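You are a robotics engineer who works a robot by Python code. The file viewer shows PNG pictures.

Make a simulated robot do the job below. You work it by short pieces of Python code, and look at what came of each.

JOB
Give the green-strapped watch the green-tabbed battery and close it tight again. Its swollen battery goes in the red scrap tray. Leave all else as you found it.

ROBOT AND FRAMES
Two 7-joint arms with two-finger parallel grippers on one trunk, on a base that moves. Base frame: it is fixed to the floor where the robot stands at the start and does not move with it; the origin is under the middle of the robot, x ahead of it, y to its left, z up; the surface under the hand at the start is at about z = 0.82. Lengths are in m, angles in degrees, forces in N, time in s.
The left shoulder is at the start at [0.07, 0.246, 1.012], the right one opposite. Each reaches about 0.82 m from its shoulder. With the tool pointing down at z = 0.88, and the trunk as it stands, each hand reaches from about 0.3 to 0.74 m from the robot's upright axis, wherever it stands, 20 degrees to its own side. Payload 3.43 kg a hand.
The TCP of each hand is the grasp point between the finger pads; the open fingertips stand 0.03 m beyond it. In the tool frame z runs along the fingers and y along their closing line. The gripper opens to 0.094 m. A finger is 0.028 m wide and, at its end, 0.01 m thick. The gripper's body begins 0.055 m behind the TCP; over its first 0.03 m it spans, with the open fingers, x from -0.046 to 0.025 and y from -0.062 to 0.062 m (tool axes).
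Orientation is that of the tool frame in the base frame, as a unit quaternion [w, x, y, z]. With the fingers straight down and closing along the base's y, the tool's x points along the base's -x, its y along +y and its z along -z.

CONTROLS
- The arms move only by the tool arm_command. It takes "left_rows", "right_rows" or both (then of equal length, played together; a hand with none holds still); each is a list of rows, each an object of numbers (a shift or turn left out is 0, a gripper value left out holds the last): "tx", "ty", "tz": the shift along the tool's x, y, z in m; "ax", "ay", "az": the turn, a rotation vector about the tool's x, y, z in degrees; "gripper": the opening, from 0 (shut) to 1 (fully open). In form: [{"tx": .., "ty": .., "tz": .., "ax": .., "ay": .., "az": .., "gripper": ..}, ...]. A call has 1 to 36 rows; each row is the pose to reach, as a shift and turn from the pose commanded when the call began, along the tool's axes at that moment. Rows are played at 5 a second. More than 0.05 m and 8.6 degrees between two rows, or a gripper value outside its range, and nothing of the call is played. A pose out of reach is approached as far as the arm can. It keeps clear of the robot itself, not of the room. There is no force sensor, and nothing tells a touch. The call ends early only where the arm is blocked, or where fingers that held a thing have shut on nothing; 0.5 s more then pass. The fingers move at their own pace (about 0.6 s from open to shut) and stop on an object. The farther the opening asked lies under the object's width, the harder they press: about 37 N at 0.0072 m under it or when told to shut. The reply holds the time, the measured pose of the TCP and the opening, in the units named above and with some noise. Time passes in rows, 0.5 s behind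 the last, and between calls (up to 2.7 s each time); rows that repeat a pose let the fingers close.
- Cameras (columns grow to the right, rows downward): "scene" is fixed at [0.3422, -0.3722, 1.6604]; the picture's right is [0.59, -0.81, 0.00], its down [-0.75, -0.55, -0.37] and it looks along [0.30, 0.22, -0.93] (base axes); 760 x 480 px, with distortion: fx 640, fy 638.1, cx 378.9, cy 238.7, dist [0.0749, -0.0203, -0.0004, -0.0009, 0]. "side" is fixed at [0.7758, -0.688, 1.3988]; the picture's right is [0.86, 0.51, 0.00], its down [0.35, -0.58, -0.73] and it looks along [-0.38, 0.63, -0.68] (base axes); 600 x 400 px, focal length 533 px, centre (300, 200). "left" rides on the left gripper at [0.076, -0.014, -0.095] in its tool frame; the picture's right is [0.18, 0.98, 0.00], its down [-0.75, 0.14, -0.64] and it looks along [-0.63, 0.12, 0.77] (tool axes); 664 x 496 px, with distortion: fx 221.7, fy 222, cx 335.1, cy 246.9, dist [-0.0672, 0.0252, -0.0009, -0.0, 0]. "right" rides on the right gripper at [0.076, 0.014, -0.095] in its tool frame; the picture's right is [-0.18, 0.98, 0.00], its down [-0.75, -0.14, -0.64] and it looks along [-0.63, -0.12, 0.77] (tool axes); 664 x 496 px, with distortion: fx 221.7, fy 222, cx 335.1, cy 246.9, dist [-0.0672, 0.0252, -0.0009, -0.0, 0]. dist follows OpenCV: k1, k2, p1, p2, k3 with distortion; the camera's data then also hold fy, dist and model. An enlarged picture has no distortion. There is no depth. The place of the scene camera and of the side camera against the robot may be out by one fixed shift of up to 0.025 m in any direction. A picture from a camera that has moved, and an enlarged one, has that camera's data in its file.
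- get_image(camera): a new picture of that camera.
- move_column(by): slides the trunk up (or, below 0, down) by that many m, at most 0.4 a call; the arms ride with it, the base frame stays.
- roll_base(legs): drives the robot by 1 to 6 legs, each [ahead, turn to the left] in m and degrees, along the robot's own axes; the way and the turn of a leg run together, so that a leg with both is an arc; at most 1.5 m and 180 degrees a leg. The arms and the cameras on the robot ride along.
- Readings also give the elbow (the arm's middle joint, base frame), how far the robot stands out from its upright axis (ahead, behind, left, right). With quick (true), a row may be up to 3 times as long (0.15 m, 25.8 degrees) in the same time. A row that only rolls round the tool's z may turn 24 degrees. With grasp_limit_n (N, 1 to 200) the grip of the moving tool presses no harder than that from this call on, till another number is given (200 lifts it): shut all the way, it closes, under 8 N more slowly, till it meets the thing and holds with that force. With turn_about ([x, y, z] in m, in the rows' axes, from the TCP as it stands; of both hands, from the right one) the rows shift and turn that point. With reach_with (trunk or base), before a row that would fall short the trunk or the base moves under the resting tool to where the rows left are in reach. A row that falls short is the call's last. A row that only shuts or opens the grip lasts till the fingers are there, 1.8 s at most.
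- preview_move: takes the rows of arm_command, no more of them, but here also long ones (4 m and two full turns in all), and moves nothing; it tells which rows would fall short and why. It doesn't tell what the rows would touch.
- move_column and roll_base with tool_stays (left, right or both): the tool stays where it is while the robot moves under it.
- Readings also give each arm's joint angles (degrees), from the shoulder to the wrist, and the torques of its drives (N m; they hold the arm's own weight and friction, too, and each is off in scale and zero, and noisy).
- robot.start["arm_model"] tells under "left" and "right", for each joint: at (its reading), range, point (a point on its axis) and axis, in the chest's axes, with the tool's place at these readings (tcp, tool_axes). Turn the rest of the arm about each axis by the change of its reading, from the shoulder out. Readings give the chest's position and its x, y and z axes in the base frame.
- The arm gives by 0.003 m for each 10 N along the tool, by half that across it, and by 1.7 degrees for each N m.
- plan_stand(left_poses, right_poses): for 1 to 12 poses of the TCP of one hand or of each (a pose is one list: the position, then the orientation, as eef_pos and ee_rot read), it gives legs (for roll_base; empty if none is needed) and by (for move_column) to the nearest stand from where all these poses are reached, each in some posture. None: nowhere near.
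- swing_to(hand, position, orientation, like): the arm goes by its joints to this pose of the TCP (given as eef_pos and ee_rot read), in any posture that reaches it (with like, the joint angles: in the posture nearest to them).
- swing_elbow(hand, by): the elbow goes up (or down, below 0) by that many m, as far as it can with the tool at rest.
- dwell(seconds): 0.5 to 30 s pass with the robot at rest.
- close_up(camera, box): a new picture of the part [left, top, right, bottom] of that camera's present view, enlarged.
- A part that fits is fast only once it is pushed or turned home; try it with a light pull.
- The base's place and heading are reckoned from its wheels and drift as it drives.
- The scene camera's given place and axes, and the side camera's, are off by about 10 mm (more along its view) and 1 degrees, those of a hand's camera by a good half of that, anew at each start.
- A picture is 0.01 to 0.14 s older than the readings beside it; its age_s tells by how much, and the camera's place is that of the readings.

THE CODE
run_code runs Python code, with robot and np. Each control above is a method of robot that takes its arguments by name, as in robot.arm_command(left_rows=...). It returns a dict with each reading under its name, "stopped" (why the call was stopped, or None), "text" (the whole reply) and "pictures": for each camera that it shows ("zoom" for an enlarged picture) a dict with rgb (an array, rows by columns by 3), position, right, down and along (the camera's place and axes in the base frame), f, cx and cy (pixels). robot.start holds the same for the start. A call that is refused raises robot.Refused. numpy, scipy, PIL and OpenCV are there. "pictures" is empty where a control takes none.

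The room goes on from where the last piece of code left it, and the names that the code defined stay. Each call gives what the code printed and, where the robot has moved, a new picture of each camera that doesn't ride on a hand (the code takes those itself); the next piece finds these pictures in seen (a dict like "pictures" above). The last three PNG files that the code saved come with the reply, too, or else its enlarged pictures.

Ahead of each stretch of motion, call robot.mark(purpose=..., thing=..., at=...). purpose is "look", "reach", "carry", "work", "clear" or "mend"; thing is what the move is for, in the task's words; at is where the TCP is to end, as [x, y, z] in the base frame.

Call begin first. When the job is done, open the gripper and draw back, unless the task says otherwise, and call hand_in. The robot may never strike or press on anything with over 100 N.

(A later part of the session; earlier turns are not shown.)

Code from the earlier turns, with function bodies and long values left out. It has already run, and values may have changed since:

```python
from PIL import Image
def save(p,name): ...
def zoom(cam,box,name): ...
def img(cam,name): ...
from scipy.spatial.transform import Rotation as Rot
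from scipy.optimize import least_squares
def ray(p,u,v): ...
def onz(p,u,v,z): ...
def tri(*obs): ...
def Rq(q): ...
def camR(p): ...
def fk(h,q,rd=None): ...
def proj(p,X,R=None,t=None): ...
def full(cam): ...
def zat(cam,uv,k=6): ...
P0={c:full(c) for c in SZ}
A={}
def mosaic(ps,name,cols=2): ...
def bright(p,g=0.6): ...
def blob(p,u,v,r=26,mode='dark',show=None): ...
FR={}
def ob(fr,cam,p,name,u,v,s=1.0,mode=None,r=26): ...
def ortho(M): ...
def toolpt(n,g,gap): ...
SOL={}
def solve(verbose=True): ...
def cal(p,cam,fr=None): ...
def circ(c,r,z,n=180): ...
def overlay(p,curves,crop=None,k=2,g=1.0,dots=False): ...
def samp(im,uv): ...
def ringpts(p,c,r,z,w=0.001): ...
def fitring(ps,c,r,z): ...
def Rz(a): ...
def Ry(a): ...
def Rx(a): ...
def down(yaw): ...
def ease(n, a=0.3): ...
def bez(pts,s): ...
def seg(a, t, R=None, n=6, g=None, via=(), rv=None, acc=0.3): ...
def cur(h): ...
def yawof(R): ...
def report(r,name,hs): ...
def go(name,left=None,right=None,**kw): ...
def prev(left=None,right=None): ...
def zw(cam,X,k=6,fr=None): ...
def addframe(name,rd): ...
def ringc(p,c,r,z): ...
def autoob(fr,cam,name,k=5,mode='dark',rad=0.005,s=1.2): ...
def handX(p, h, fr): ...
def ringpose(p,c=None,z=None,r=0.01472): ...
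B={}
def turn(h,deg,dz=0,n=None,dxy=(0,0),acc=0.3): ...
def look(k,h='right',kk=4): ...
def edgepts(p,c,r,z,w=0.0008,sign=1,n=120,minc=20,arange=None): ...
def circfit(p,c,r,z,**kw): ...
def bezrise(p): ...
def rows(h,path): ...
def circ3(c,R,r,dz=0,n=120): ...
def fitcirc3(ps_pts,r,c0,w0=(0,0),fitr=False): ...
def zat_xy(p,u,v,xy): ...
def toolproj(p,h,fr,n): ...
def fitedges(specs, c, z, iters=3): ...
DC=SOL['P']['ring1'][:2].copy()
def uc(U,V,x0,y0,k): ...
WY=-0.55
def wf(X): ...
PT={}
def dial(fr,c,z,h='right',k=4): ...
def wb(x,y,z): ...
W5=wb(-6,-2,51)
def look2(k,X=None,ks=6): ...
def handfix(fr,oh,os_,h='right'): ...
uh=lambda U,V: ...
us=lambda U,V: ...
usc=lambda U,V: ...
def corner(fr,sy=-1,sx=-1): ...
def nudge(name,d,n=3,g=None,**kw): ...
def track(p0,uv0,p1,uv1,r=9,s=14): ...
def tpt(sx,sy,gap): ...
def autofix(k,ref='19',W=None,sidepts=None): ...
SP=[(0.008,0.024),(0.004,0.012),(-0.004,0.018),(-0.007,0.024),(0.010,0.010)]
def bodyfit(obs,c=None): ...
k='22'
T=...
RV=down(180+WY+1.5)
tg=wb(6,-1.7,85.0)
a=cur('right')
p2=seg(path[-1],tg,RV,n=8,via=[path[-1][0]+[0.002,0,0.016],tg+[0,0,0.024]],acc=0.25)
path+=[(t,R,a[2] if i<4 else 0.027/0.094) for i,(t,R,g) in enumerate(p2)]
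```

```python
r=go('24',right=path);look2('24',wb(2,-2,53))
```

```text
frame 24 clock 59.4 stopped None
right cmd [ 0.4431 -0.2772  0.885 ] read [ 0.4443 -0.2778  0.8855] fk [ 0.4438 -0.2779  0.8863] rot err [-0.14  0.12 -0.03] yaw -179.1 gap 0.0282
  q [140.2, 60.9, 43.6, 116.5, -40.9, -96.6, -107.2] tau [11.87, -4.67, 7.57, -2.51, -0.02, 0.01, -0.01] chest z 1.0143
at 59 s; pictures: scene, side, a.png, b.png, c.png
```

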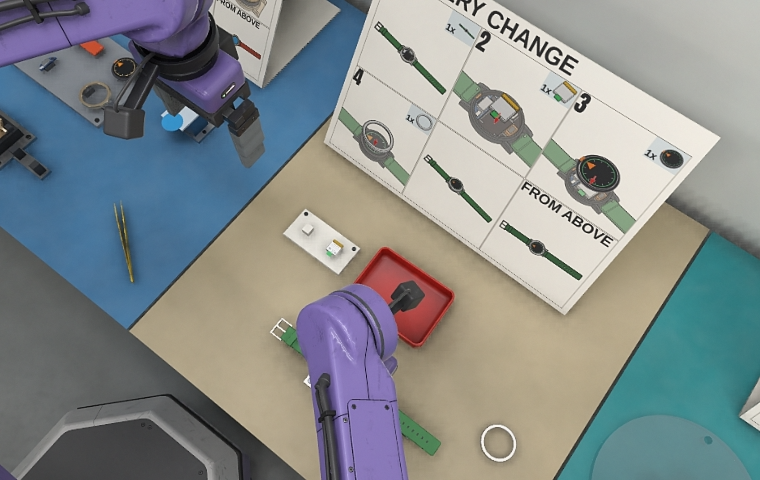

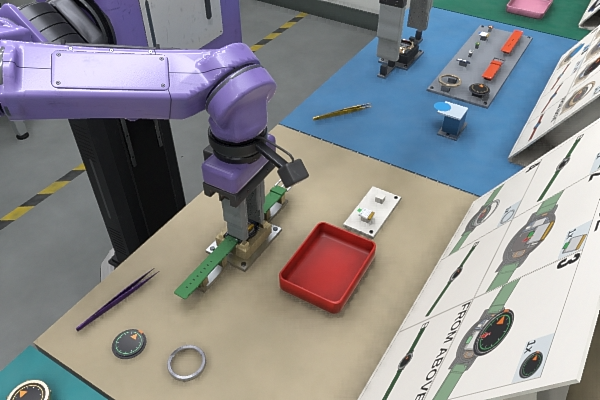

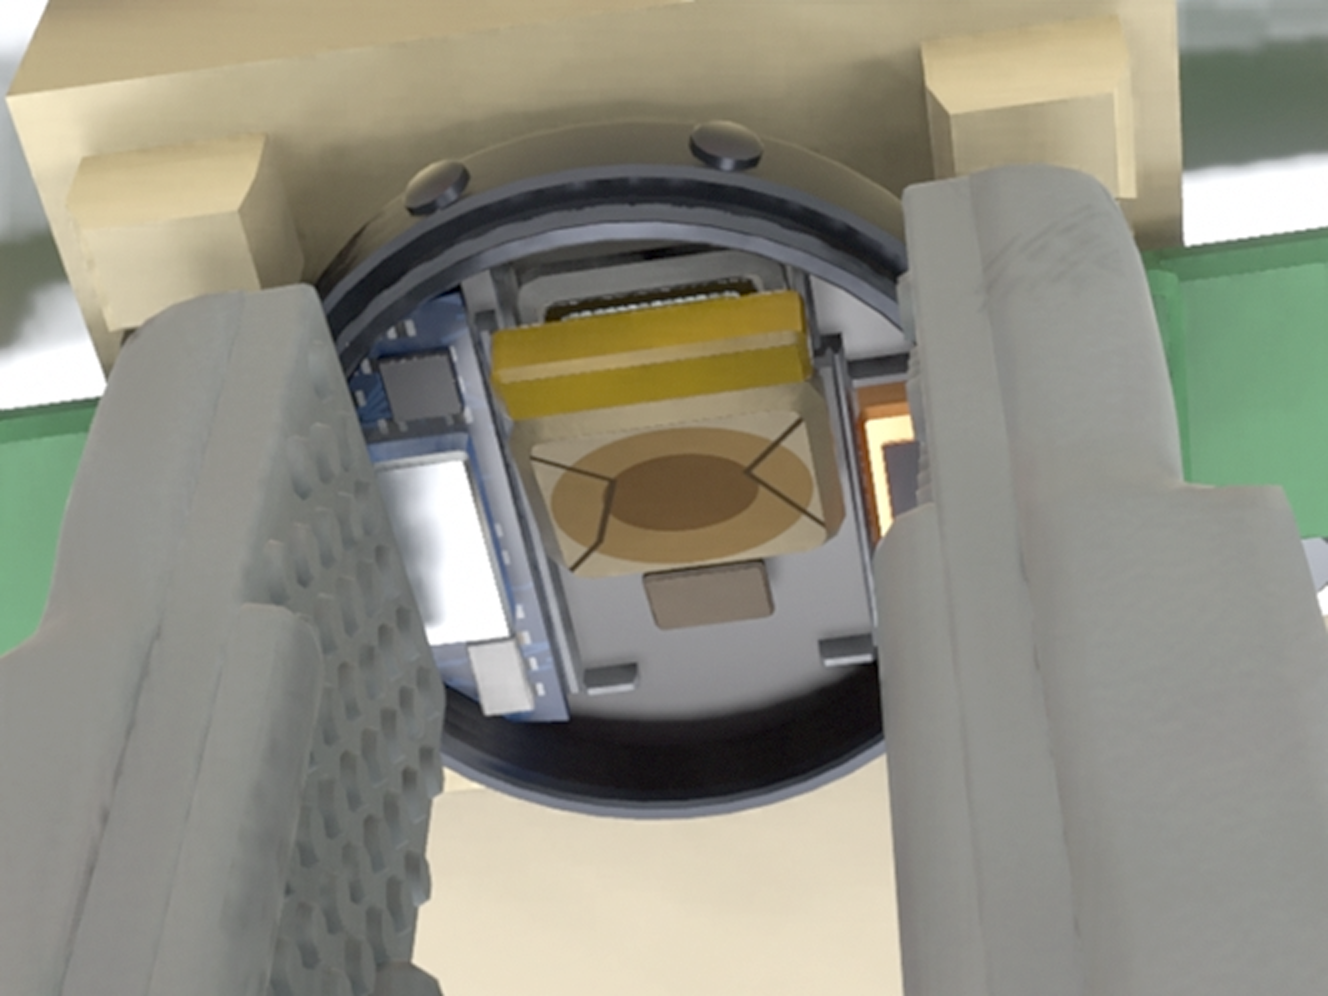

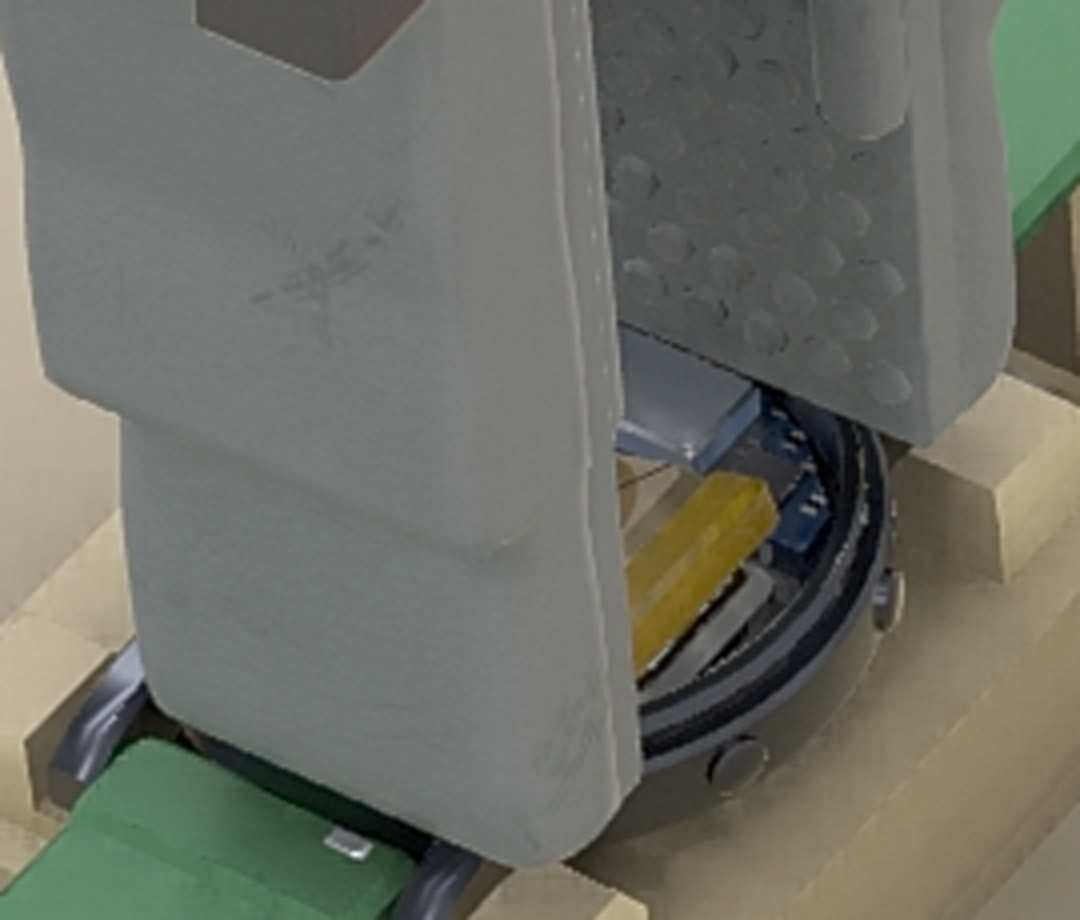

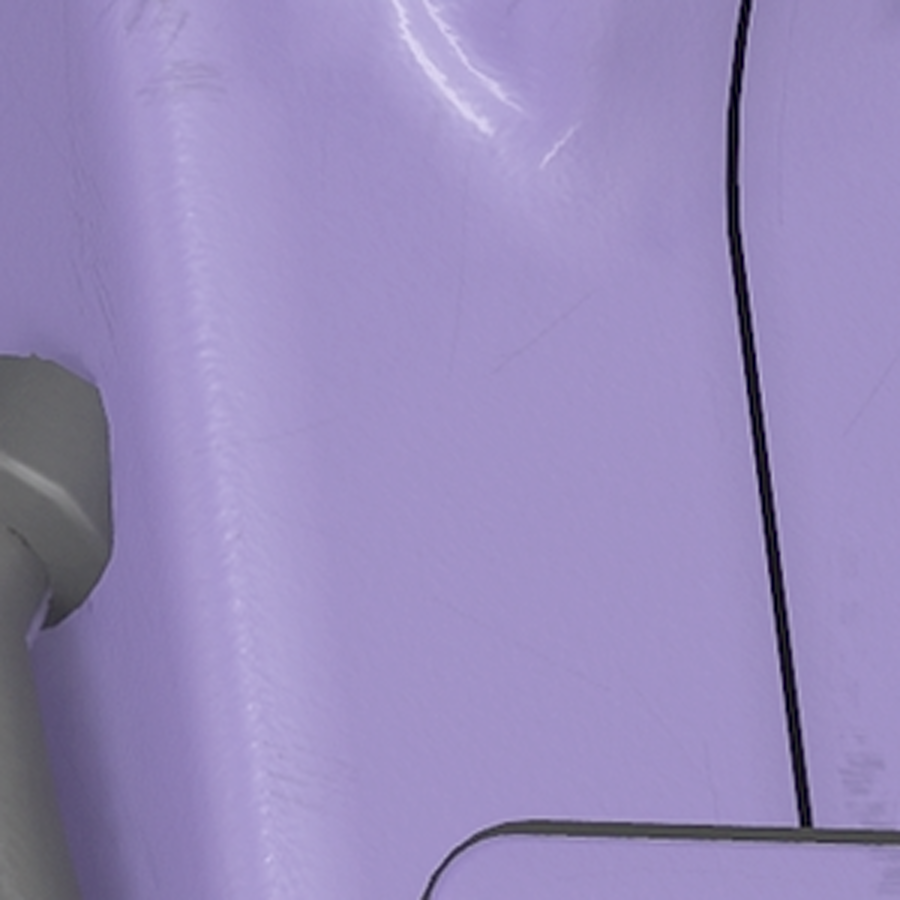

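```python
k='24'
def Z(n,z): X=PT[n].copy();o=B['16c']['position'];return o+(X-o)*(0.8+z/1e3-o[2])/(X[2]-o[2])
R,t=handfix(k,[(B[k],uh(464,457),Z('shield2',51.0)),(B[k],uh(510,636),Z('shield3',51.0)),(B[k],uh(883,445),PT['motor in FL']),(B[k],uh(448,352),PT['chip2']),(B[k],uh(569,721),Z('pcb NR',48.7))],
  [(B[k+'s'],us(927,447),('tip',1,-1)),(B[k+'s'],us(641,778),('tip',1,1))])
B[k]=cal(B[k],'right',k);print(corner(k),corner(k,1,1),wf(t))
T=bodyfit([(B[k],uh(748,473),PT['bat crease2']),(B[k],uh(613,482),PT['bat crease1']),(B[k],uh(803,419),PT['bat top FR']),(B[k],uh(826,527),PT['bat top NR']),(B[k],uh(775,613),PT['tab NR']),(B[k],uh(657,629),PT['tab NL']),(B[k],uh(531,457),PT['bat top FL end']),(B[k],uh(572,569),PT['bat top NL end']),
 (B[k+'s'],us(671,463),PT['bat top FL end']),(B[k+'s'],us(762,484),PT['gold FL'])])
for n in('gold FL','gold FR','bat top FR','bat top FL end','tab NR'):print(n,wf(T(PT[n])))
Image.fromarray(overlay(B[k],[circ(DC,0.0193,0.8528,90),circ(DC,0.0205,0.8528,90)],None,2,g=0.6,dots=True)).save('a.png')
```

```text
handfix [ 0.04 -0.03 -0.02] [-0.06  0.83 -1.22] res [-0.5  0.7 -0.7 -0.6 -0.1 -0.6  0.4  0.2 -0.4 -0.8  1.   0.5  0.4 -0.6]
[-7.63 12.13 54.9 ] [ 21.07 -15.35  54.9 ] [ 6.77 -1.56 84.9 ]
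body rot [ -0.2 -18.4   0.8] shift [ 9.67 -0.4   0.1 ] res 1.7
gold FL [13.88  5.34 56.54]
gold FR [ 13.56 -10.36  56.54]
bat top FR [ 8.19 -9.47 54.98]
bat top FL end [ 8.05  4.8  55.12]
tab NR [-8.55 -5.66 49.63]
at 59 s; pictures: a.png
```

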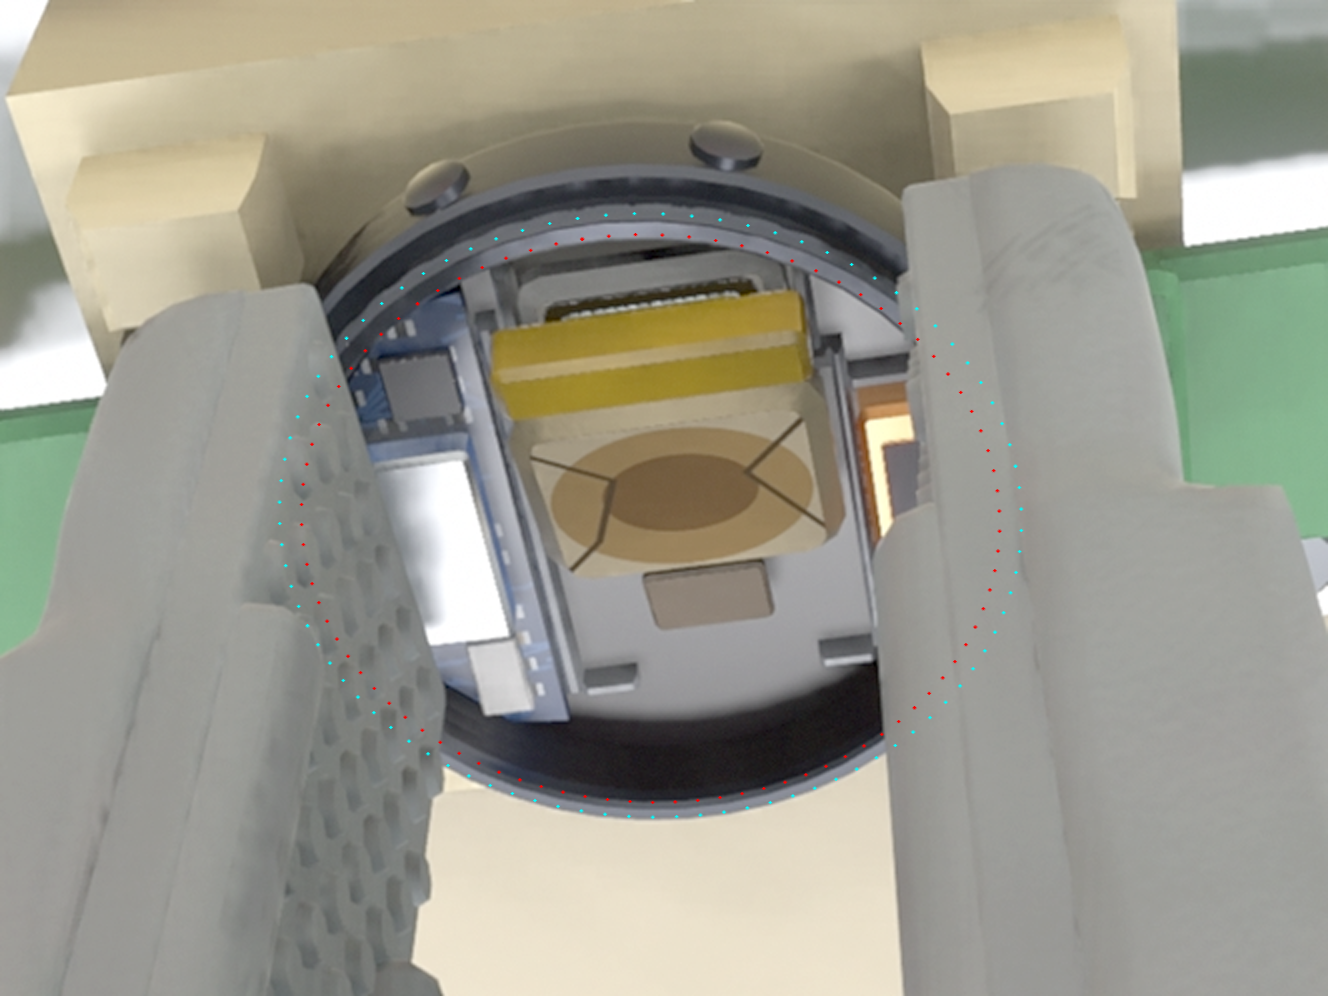

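```python
a=cur('right');t1=a[0]+Rz(WY)@np.array([0,-0.9,-1.6])*1e-3
path=seg(a,t1,n=2,g=0.021/0.094);path+=[(t1,a[1],0.0)]
r=go('25',right=path,grasp_limit_n=6)
def look3(k,X=None,ks=6):
    X=W5 if X is None else X
    B[k]=zw('right',X,ks);B[k+'s']=zw('side',X,6)
    Image.fromarray(overlay(B[k],[],None,2,g=0.7)).save('a.png');Image.fromarray(overlay(B[k+'s'],[],(170,70,440,300),4,g=0.7)).save('b.png')
look3('25',wb(2,-2,53))
```

```text
frame 25 clock 60.5 stopped None
right cmd [ 0.4431 -0.2781  0.8834] read [ 0.4433 -0.278   0.8838] fk [ 0.4437 -0.2794  0.8849] rot err [ 0.09  0.18 -0.  ] yaw -179.1 gap 0.017
  q [140.1, 61.3, 43.5, 116.5, -41.1, -96.5, -107.5] tau [11.29, -4.43, 7.57, -2.58, -0.09, -0.01, 0.03] chest z 1.0143
at 61 s; pictures: scene, side, a.png, b.png
```

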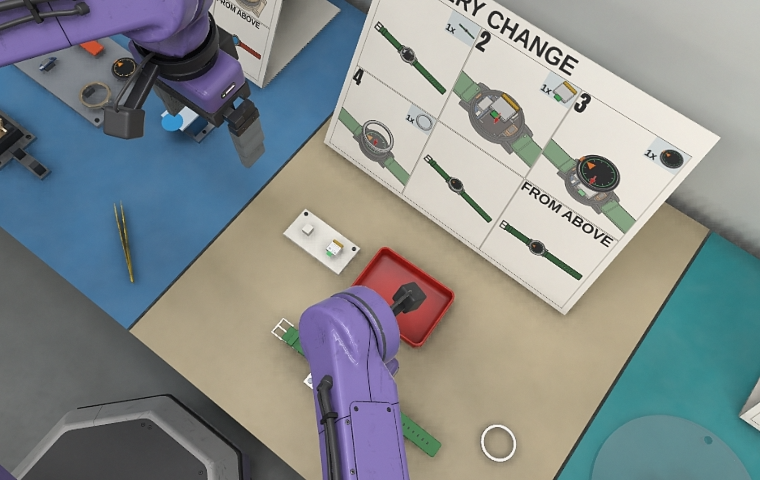

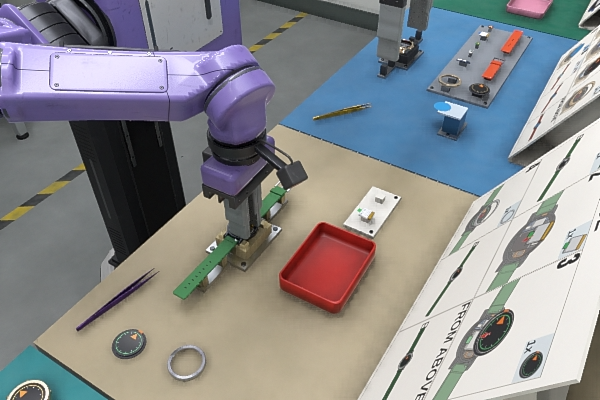

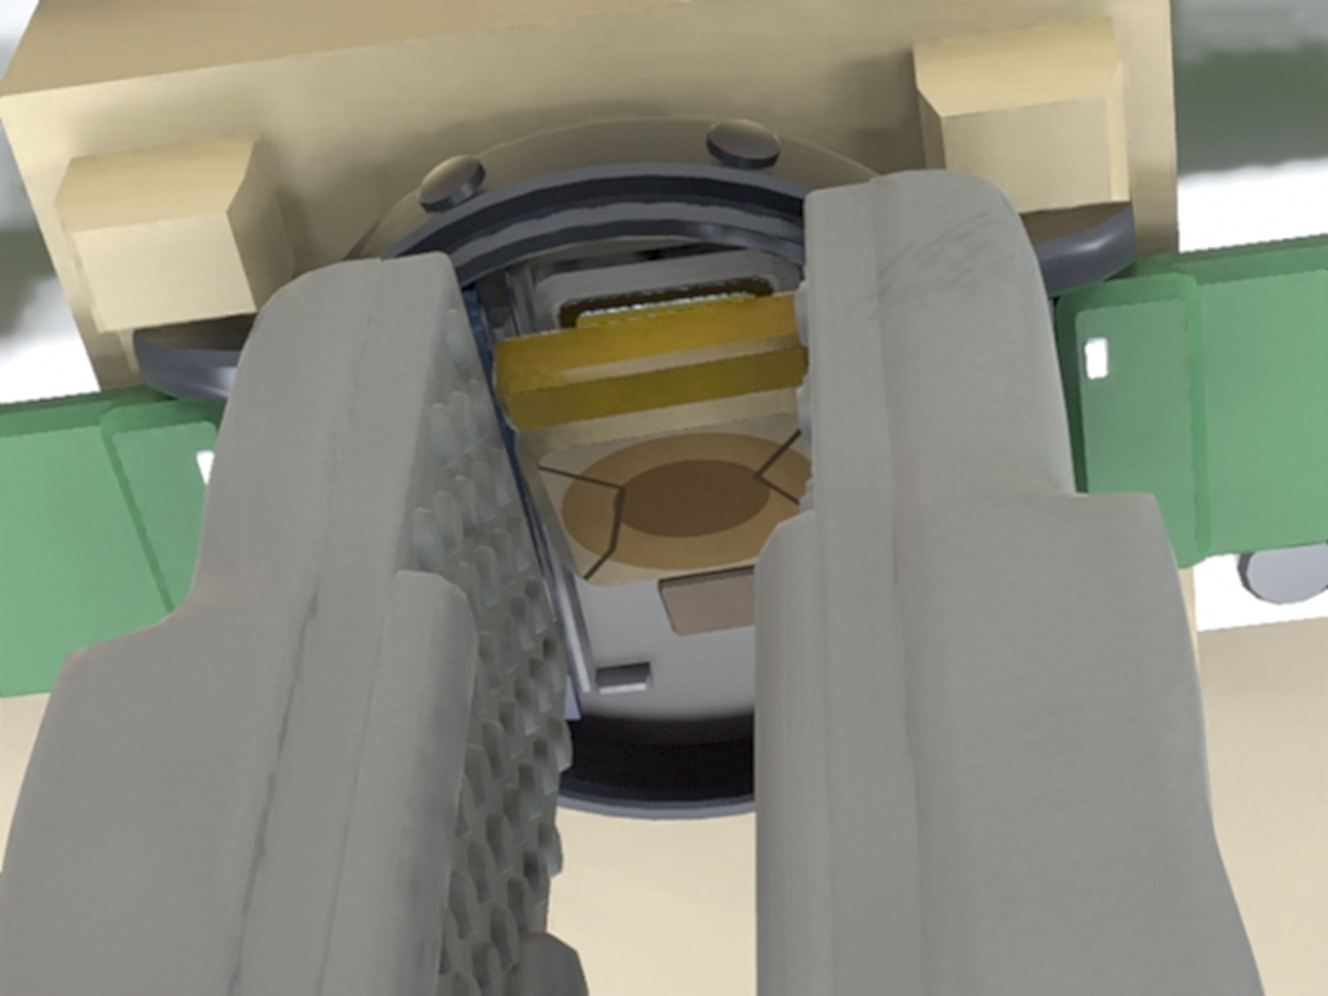

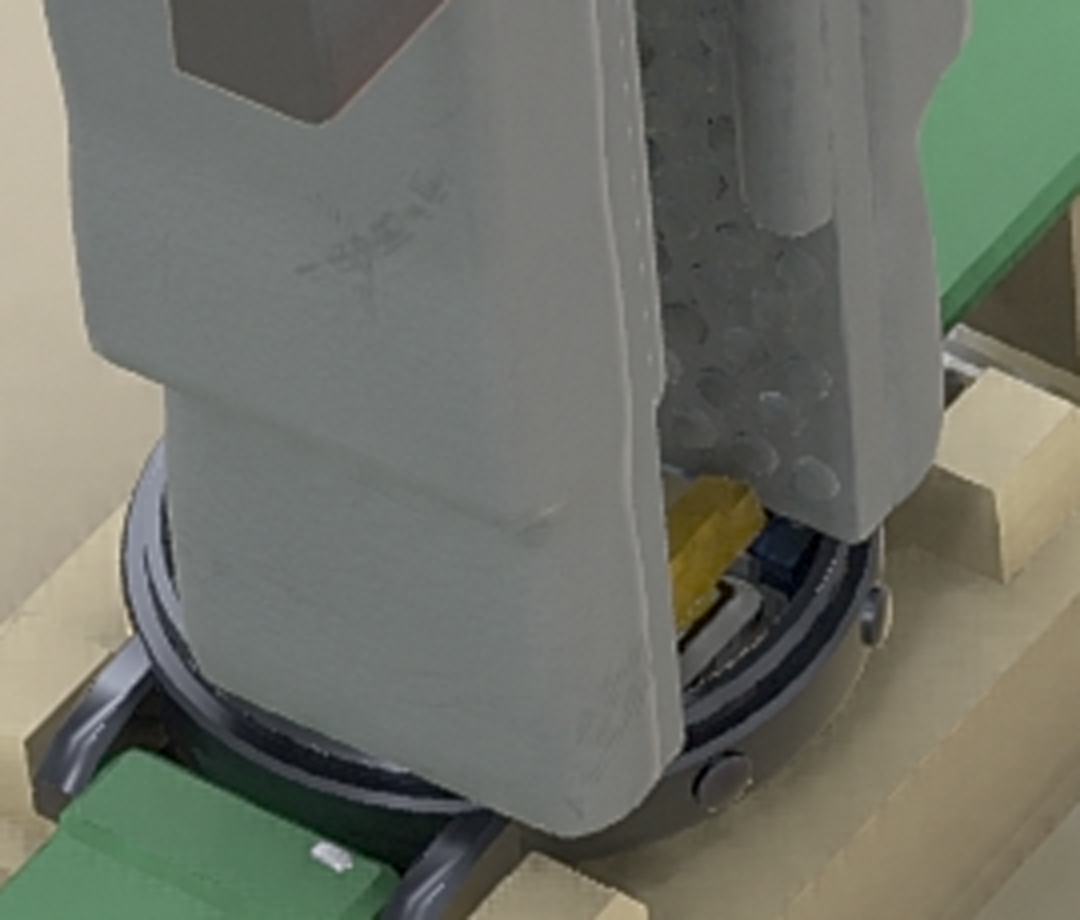

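```python
sc0=cal(P0['scene'],'scene');sd0=cal(P0['side'],'side')
TR=np.array([0.562,-0.262,0.860])
robot.mark(purpose='carry',thing='swollen battery, to the red scrap tray',at=TR.tolist())
r=nudge('26',[0,0,12],5);look3('26',wb(2,-2,58))
B['26t']=zw('side',[0.565,-0.26,0.83],4);save(B['26t'],'c.png')
```

```text
frame 26 clock 61.9 stopped None
right cmd [ 0.4431 -0.2781  0.8954] read [ 0.4439 -0.2783  0.8951] fk [ 0.4438 -0.2783  0.8965] rot err [0.14 0.2  0.  ] yaw -179.0 gap 0.017
  q [141.5, 60.8, 43.7, 116.0, -39.0, -97.9, -107.2] tau [11.55, -5.35, 7.79, -3.04, -0.02, -0.08, 0.05] chest z 1.0143
at 62 s; pictures: scene, side, a.png, b.png, c.png
```

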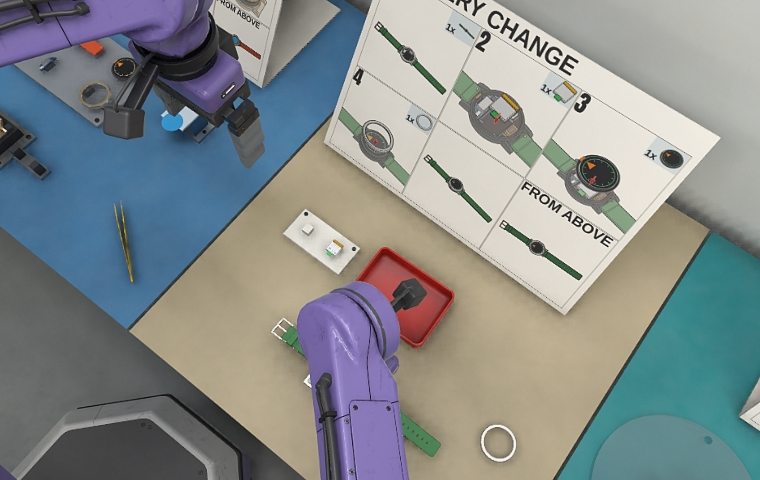

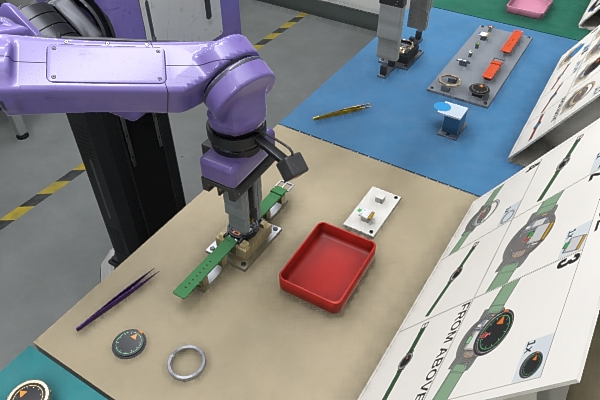

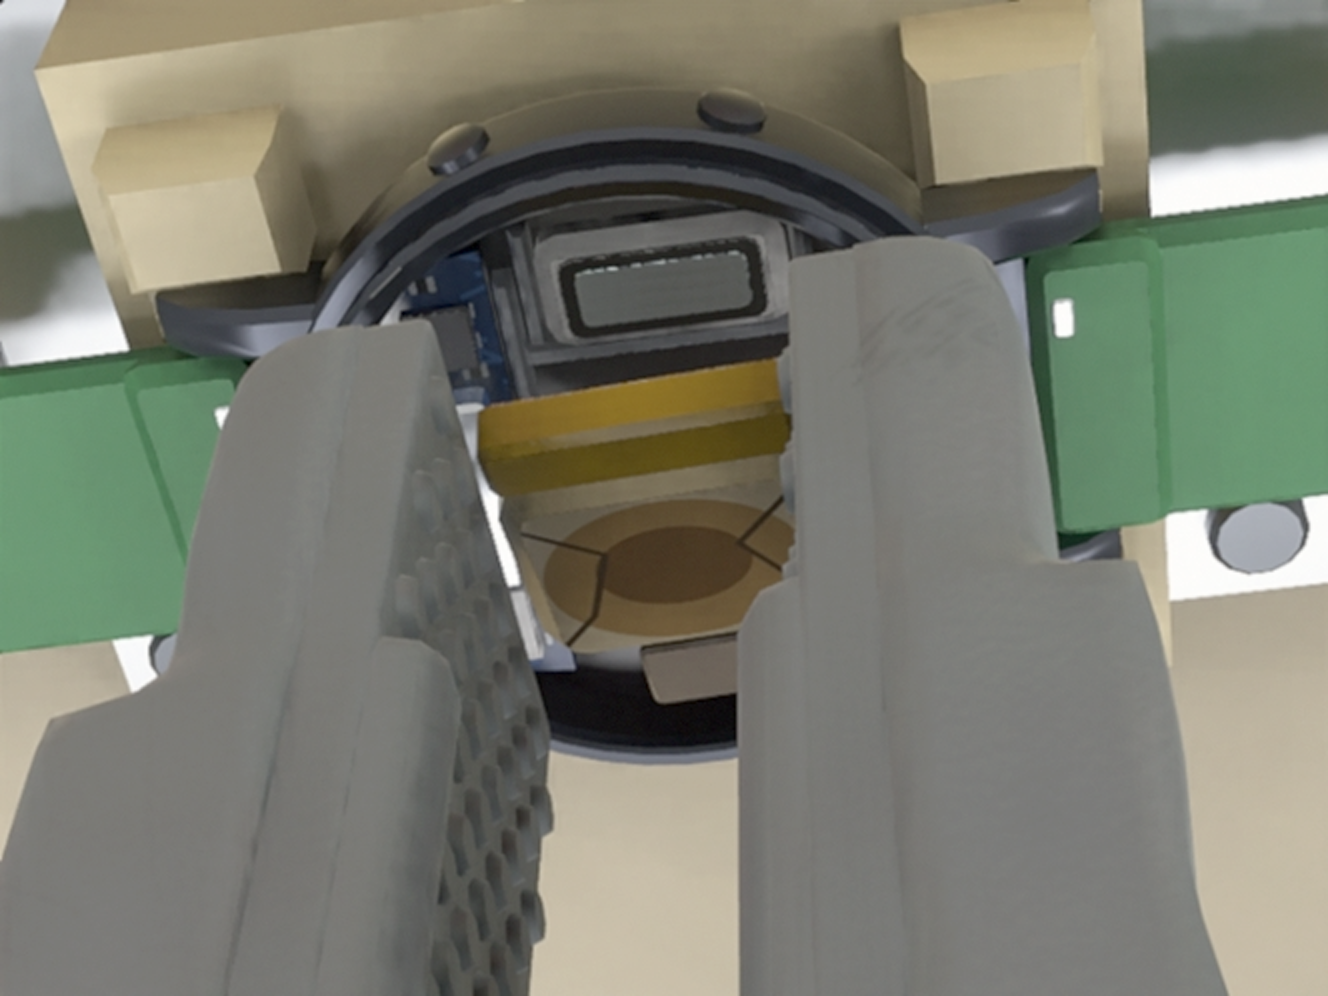

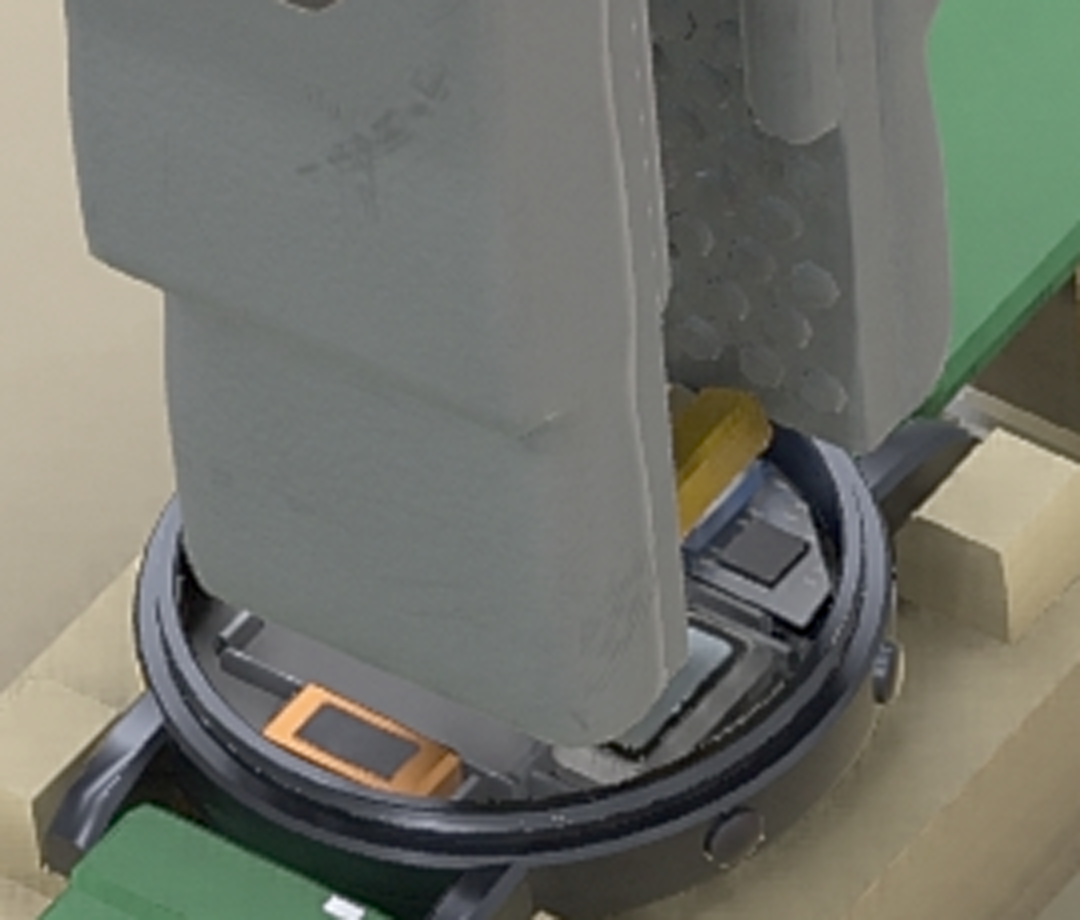

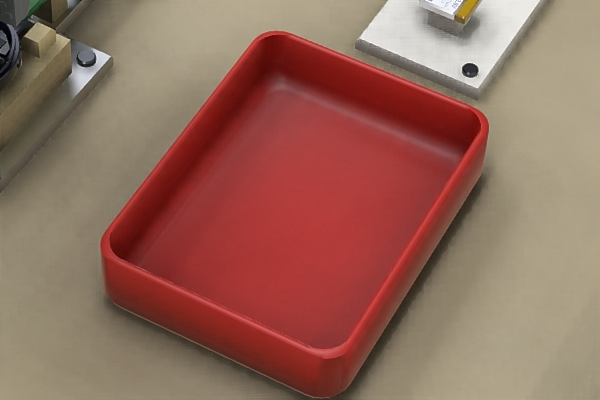

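```python
print('card tri3',tri((sc0,592,166),(sd0,497,321)))
print('card tri4',tri((sc0,373,135),(sd0,484,209)))
X,e=tri((sc0,566,363),(sd0,239,323));R_,t_=SOL['H'][('10','right')];print('housing',R_.T@(X-t_),e)
for a_,b_ in (((385,247),(375,241)),((455,294),(338,304)),((417,347),(279,275)),((347,295),(321,223))):print('tray',tri((sc0,*a_),(sd0,*b_)))
print(onz(B['26t'],277,84,0.8225),onz(B['26t'],462,160,0.8225))
# the new battery
sb,db,rb,lb=cal(A['scene_b'],'scene'),cal(A['side_b'],'side'),cal(A['right_b'],'right','0'),cal(A['left_b'],'left','0')
mosaic([overlay(sb,[],(390,215,520,345),5),overlay(db,[],(192,150,322,280),5),overlay(rb,[],(185,220,315,350),5),overlay(lb,[],(165,178,295,308),5)],'a.png')
```

```text
card tri3 (array([ 0.781 , -0.3718,  1.0004]), [0.0011, 0.0011])
card tri4 (array([ 0.7198, -0.1048,  0.8818]), [0.0012, 0.0012])
housing [ 0.0854  0.0171 -0.1136] [0.0007, 0.0007]
tray (array([ 0.6069, -0.2092,  0.8517]), [0.0006, 0.0006])
tray (array([ 0.6103, -0.3215,  0.8451]), [0.0001, 0.0001])
tray (array([ 0.5234, -0.3211,  0.8453]), [0.001, 0.001])
tray (array([ 0.5242, -0.2082,  0.8432]), [0.0003, 0.0003])
[ 0.5292 -0.2106  0.8225] [ 0.6021 -0.2095  0.8225]
at 62 s; pictures: a.png
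```

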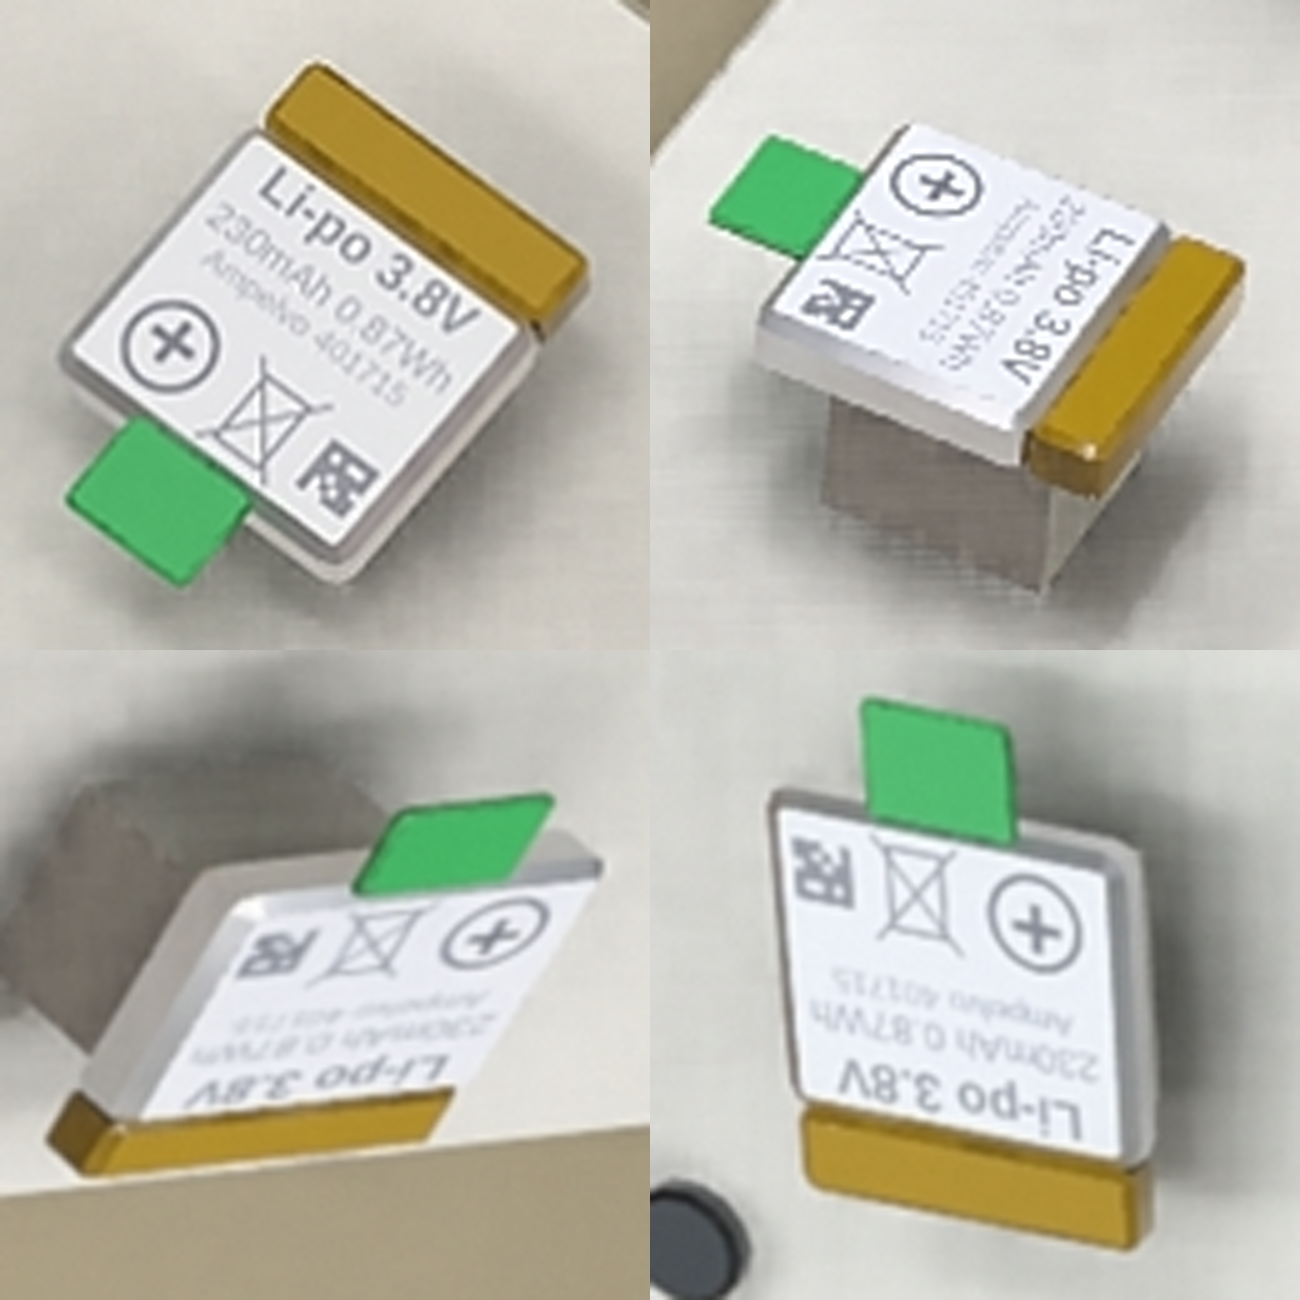

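```python
f4=lambda a_,b_,c_,d_:tri(*[(p,*uc(U-ox,V-oy,x0,y0,5)) for p,uv,(ox,oy),(x0,y0) in zip((sb,db,rb,lb),(a_,b_,c_,d_),((0,0),(650,0),(0,650),(650,650)),((390,215),(192,150),(185,220),(165,178))) if uv for U,V in [uv]])
NB={}
for n,o_ in {'plus':((171,346),(937,185),(495,934),(1036,923)),'bin':((264,421),(875,253),(373,941),(917,893)),
 'tabNL':((64,497),(772,133),(556,793),(1011,724)),'tabNR':((183,588),(708,217),(401,810),(862,697)),
 'topNL':((72,357),(914,125),(595,877),(1107,871)),'topNR':((336,548),(769,308),(240,919),(778,808)),'topFR':((523,324),(1012,416),None,(806,1097)),'topFL':((258,133),(1158,229),None,(1121,1156)),
 'goldFL':((314,67),(1241,262),(428,1141),(1128,1246)),'goldFR':((581,262),(1095,448),(100,1175),(812,1186))}.items():
    NB[n],e=f4(*o_);print(n,(NB[n]*1e3).round(2),e)
NC=(NB['topNL']+NB['topNR']+NB['topFR']+NB['topFL'])/4
d=(NB['topNL']+NB['topFL']-NB['topNR']-NB['topFR']);d2=NB['goldFL']+NB['goldFR']-NB['tabNL']-NB['tabNR']
print(NC,np.degrees(np.arctan2(d[1],d[0]))-90,np.degrees(np.arctan2(d2[1],d2[0])))
BY=-1.0
for n in NB:print(n,(Rz(-BY)@(NB[n]-NC)*1e3).round(2))
PHI=17
RL=Rz(BY)@Ry(PHI)@down(180)
KF=np.array([0.014,0,0.03])
tT=np.array([0.574,-0.262,0.8245])-RL@KF
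a=cur('right')
pathT=seg(a,tT,RL,n=11,via=[a[0]+[0.02,0,0.02],tT+[0,0,0.075]],acc=0.35)
for t,R,g in pathT:print(t+R@np.array([-0.016,0,0.0365]))
tN=NC+[0.017,0,0.005]-RL@KF
b=(tT,RL,0.028/0.094)
pathN=seg(b,tN,n=11,via=[tT+[0,0,0.08],tN+[0,0,0.05]],acc=0.35)
pr=prev(right=pathT+[b]+pathN)
```

```text
plus [ 563.66 -147.64  838.39] [0.0, 0.0, 0.0001, 0.0]
bin [ 563.23 -153.31  838.32] [0.0001, 0.0002, 0.0, 0.0001]
tabNL [ 554.93 -148.19  837.99] [0.0001, 0.0001, 0.0001, 0.0001]
tabNR [ 554.84 -155.16  837.97] [0.0001, 0.0002, 0.0001, 0.0]
topNL [ 560.71 -144.18  838.12] [0.0002, 0.0001, 0.0001, 0.0001]
topNR [ 560.55 -159.76  838.21] [0.0001, 0.0003, 0.0005, 0.0001]
topFR [ 573.97 -159.84  838.15] [0.0002, 0.0004, 0.0002]
topFL [ 574.23 -144.4   838.02] [0.0001, 0.0001, 0.0]
goldFL [ 578.55 -144.36  837.96] [0.0001, 0.0001, 0.0001, 0.0001]
goldFR [ 578.17 -159.92  838.08] [0.0001, 0.0002, 0.0002, 0.0003]
[ 0.5674 -0.152   0.8381] -0.7846662055960394 -1.1227582957526543
plus [-3.78  4.34  0.27]
bin [-4.11 -1.34  0.19]
tabNL [-12.49   3.63  -0.14]
tabNR [-12.47  -3.34  -0.16]
topNL [-6.79  7.75 -0.  ]
topNR [-6.68 -7.83  0.08]
topFR [ 6.74 -7.68  0.02]
topFL [ 6.73  7.76 -0.1 ]
goldFL [11.05  7.88 -0.17]
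goldFR [10.95 -7.69 -0.04]
[ 0.4282 -0.2783  0.8603]
[ 0.4324 -0.278   0.8638]
[ 0.442  -0.277   0.8692]
[ 0.4595 -0.2747  0.8751]
[ 0.4815 -0.2716  0.8783]
[ 0.5039 -0.2682  0.8768]
[ 0.5236 -0.265   0.8694]
[ 0.537  -0.2628  0.8561]
[ 0.5424 -0.2618  0.842 ]
[ 0.5435 -0.2615  0.8313]
[ 0.5434 -0.2615  0.8271]
every row is in reach
at 62 s; pictures: scene, side
```

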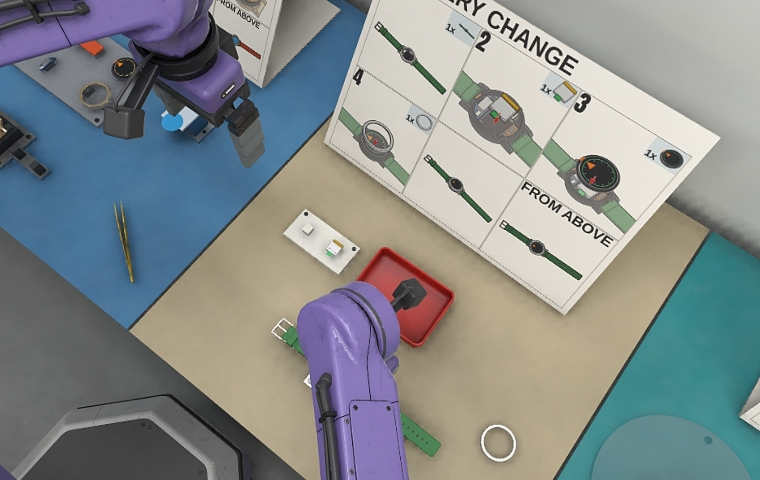

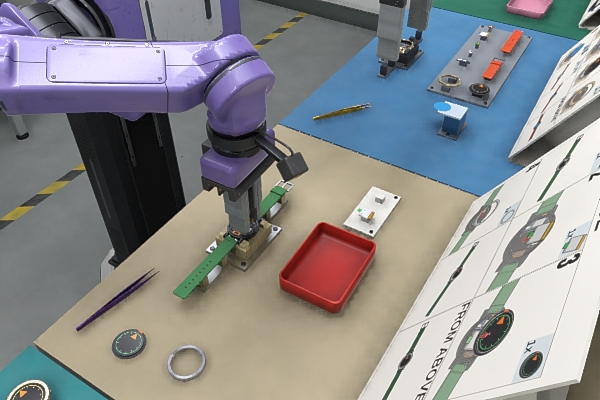

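```python
robot.mark(purpose='carry',thing='swollen battery, into the red scrap tray',at=tT.tolist())
r=go('27',right=pathT)
X=np.array([0.56,-0.262,0.828])
B['27']=zw('right',X,4);B['27s']=zw('side',X,5);save(B['27'],'a.png');save(B['27s'],'b.png')
f=FR['27']['right'];print(f['t']+f['R']@KF)
```

```text
frame 27 clock 64.6 stopped None
right cmd [ 0.5694 -0.2619  0.8573] read [ 0.5701 -0.2623  0.8578] fk [ 0.5694 -0.2621  0.8566] rot err [-0.08 -0.15 -0.07] yaw 178.9 gap 0.017
  q [116.0, 29.6, 47.5, 66.1, -14.2, -110.4, -120.5] tau [17.39, -1.07, 6.22, -3.95, -0.05, -0.03, 0.02] chest z 1.011
[ 0.5743 -0.2623  0.8242]
at 65 s; pictures: scene, side, a.png, b.png
```

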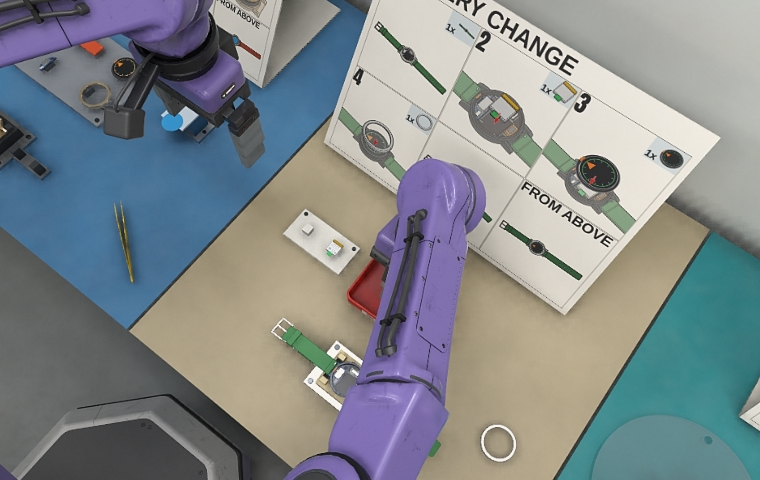

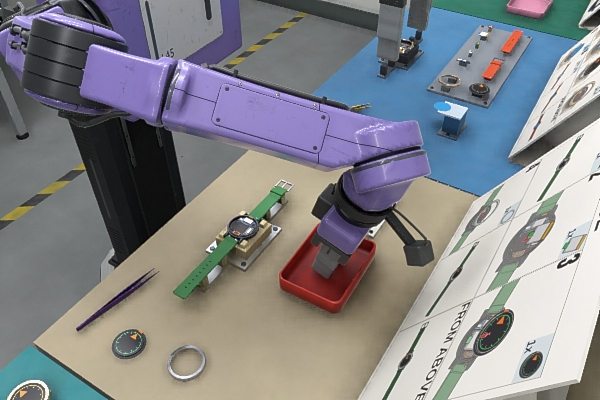

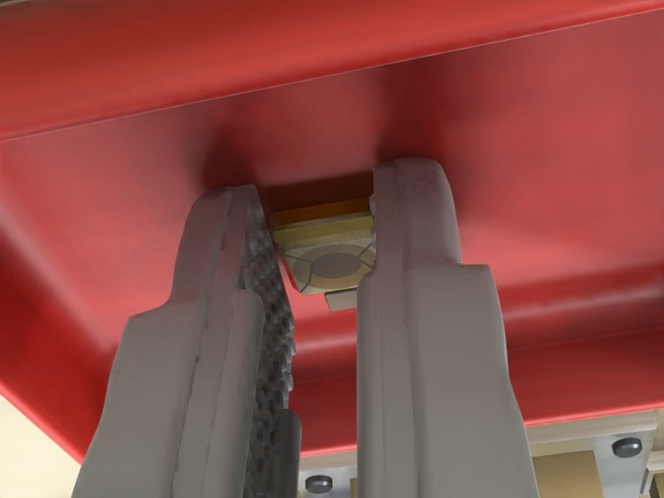

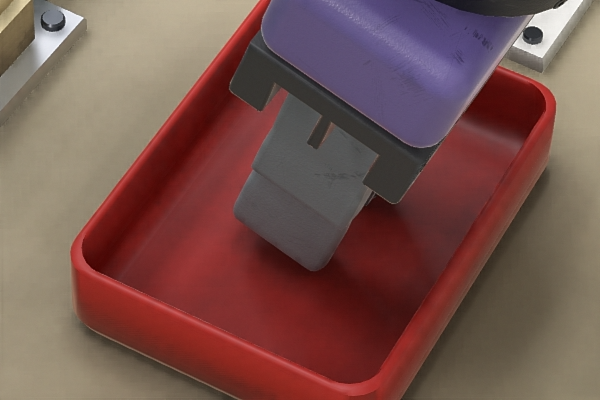

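```python
a=cur('right');t1=a[0]-[0,0,0.0013]
robot.mark(purpose='clear',thing='swollen battery, in the red scrap tray',at=t1.tolist())
r=go('28',right=[(t1,a[1],0.0),(t1,a[1],0.027/0.094)])
PHI=19;RL=Rz(BY)@Ry(PHI)@down(180)
gN=NC+Rz(BY)@np.array([0.0105,0,-0.0034])-RL@KF
robot.mark(purpose='reach',thing='green-tabbed battery',at=gN.tolist())
tN=gN+[0,0,0.004];a=cur('right')
pathN=seg(a,tN,RL,n=11,via=[a[0]+[0,0,0.085],tN+[0,0,0.055]],acc=0.35)
for t,R,g in pathN:print(t+R@np.array([0.014,-0.0235,0.03]))
pr=prev(right=pathN)
if 'every row' in pr['text']:
    r=go('29',right=pathN);look3('29',NC)
```

```text
frame 28 clock 65.3 stopped None
right cmd [ 0.5694 -0.2619  0.856 ] read [ 0.5703 -0.2614  0.8576] fk [ 0.5698 -0.2628  0.8561] rot err [-0.01 -0.22 -0.2 ] yaw 178.8 gap 0.0267
  q [115.9, 29.7, 47.5, 66.0, -14.3, -110.2, -120.6] tau [16.96, -1.93, 5.97, -4.05, 0.03, -0.05, 0.06] chest z 1.0111
[ 0.5744 -0.2384  0.8284]
[ 0.5744 -0.2366  0.8412]
[ 0.5746 -0.2301  0.8582]
[ 0.5751 -0.2153  0.8741]
[ 0.5759 -0.1945  0.8825]
[ 0.5768 -0.1721  0.8825]
[ 0.5776 -0.1514  0.8751]
[ 0.5781 -0.1369  0.8626]
[ 0.5783 -0.1305  0.8505]
[ 0.5783 -0.1289  0.842 ]
[ 0.5783 -0.1287  0.8387]
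every row is in reach
frame 29 clock 68.1 stopped None
right cmd [ 0.5744 -0.1522  0.8716] read [ 0.5747 -0.1525  0.8723] fk [ 0.5747 -0.1523  0.87  ] rot err [-0.01 -0.08 -0.11] yaw 178.9 gap 0.0267
  q [113.5, 14.8, 50.0, 57.6, -4.6, -114.2, -111.9] tau [18.73, 0.57, 5.24, -4.17, 0.01, -0.01, 0.02] chest z 1.0109
at 68 s; pictures: scene, side, a.png, b.png
```

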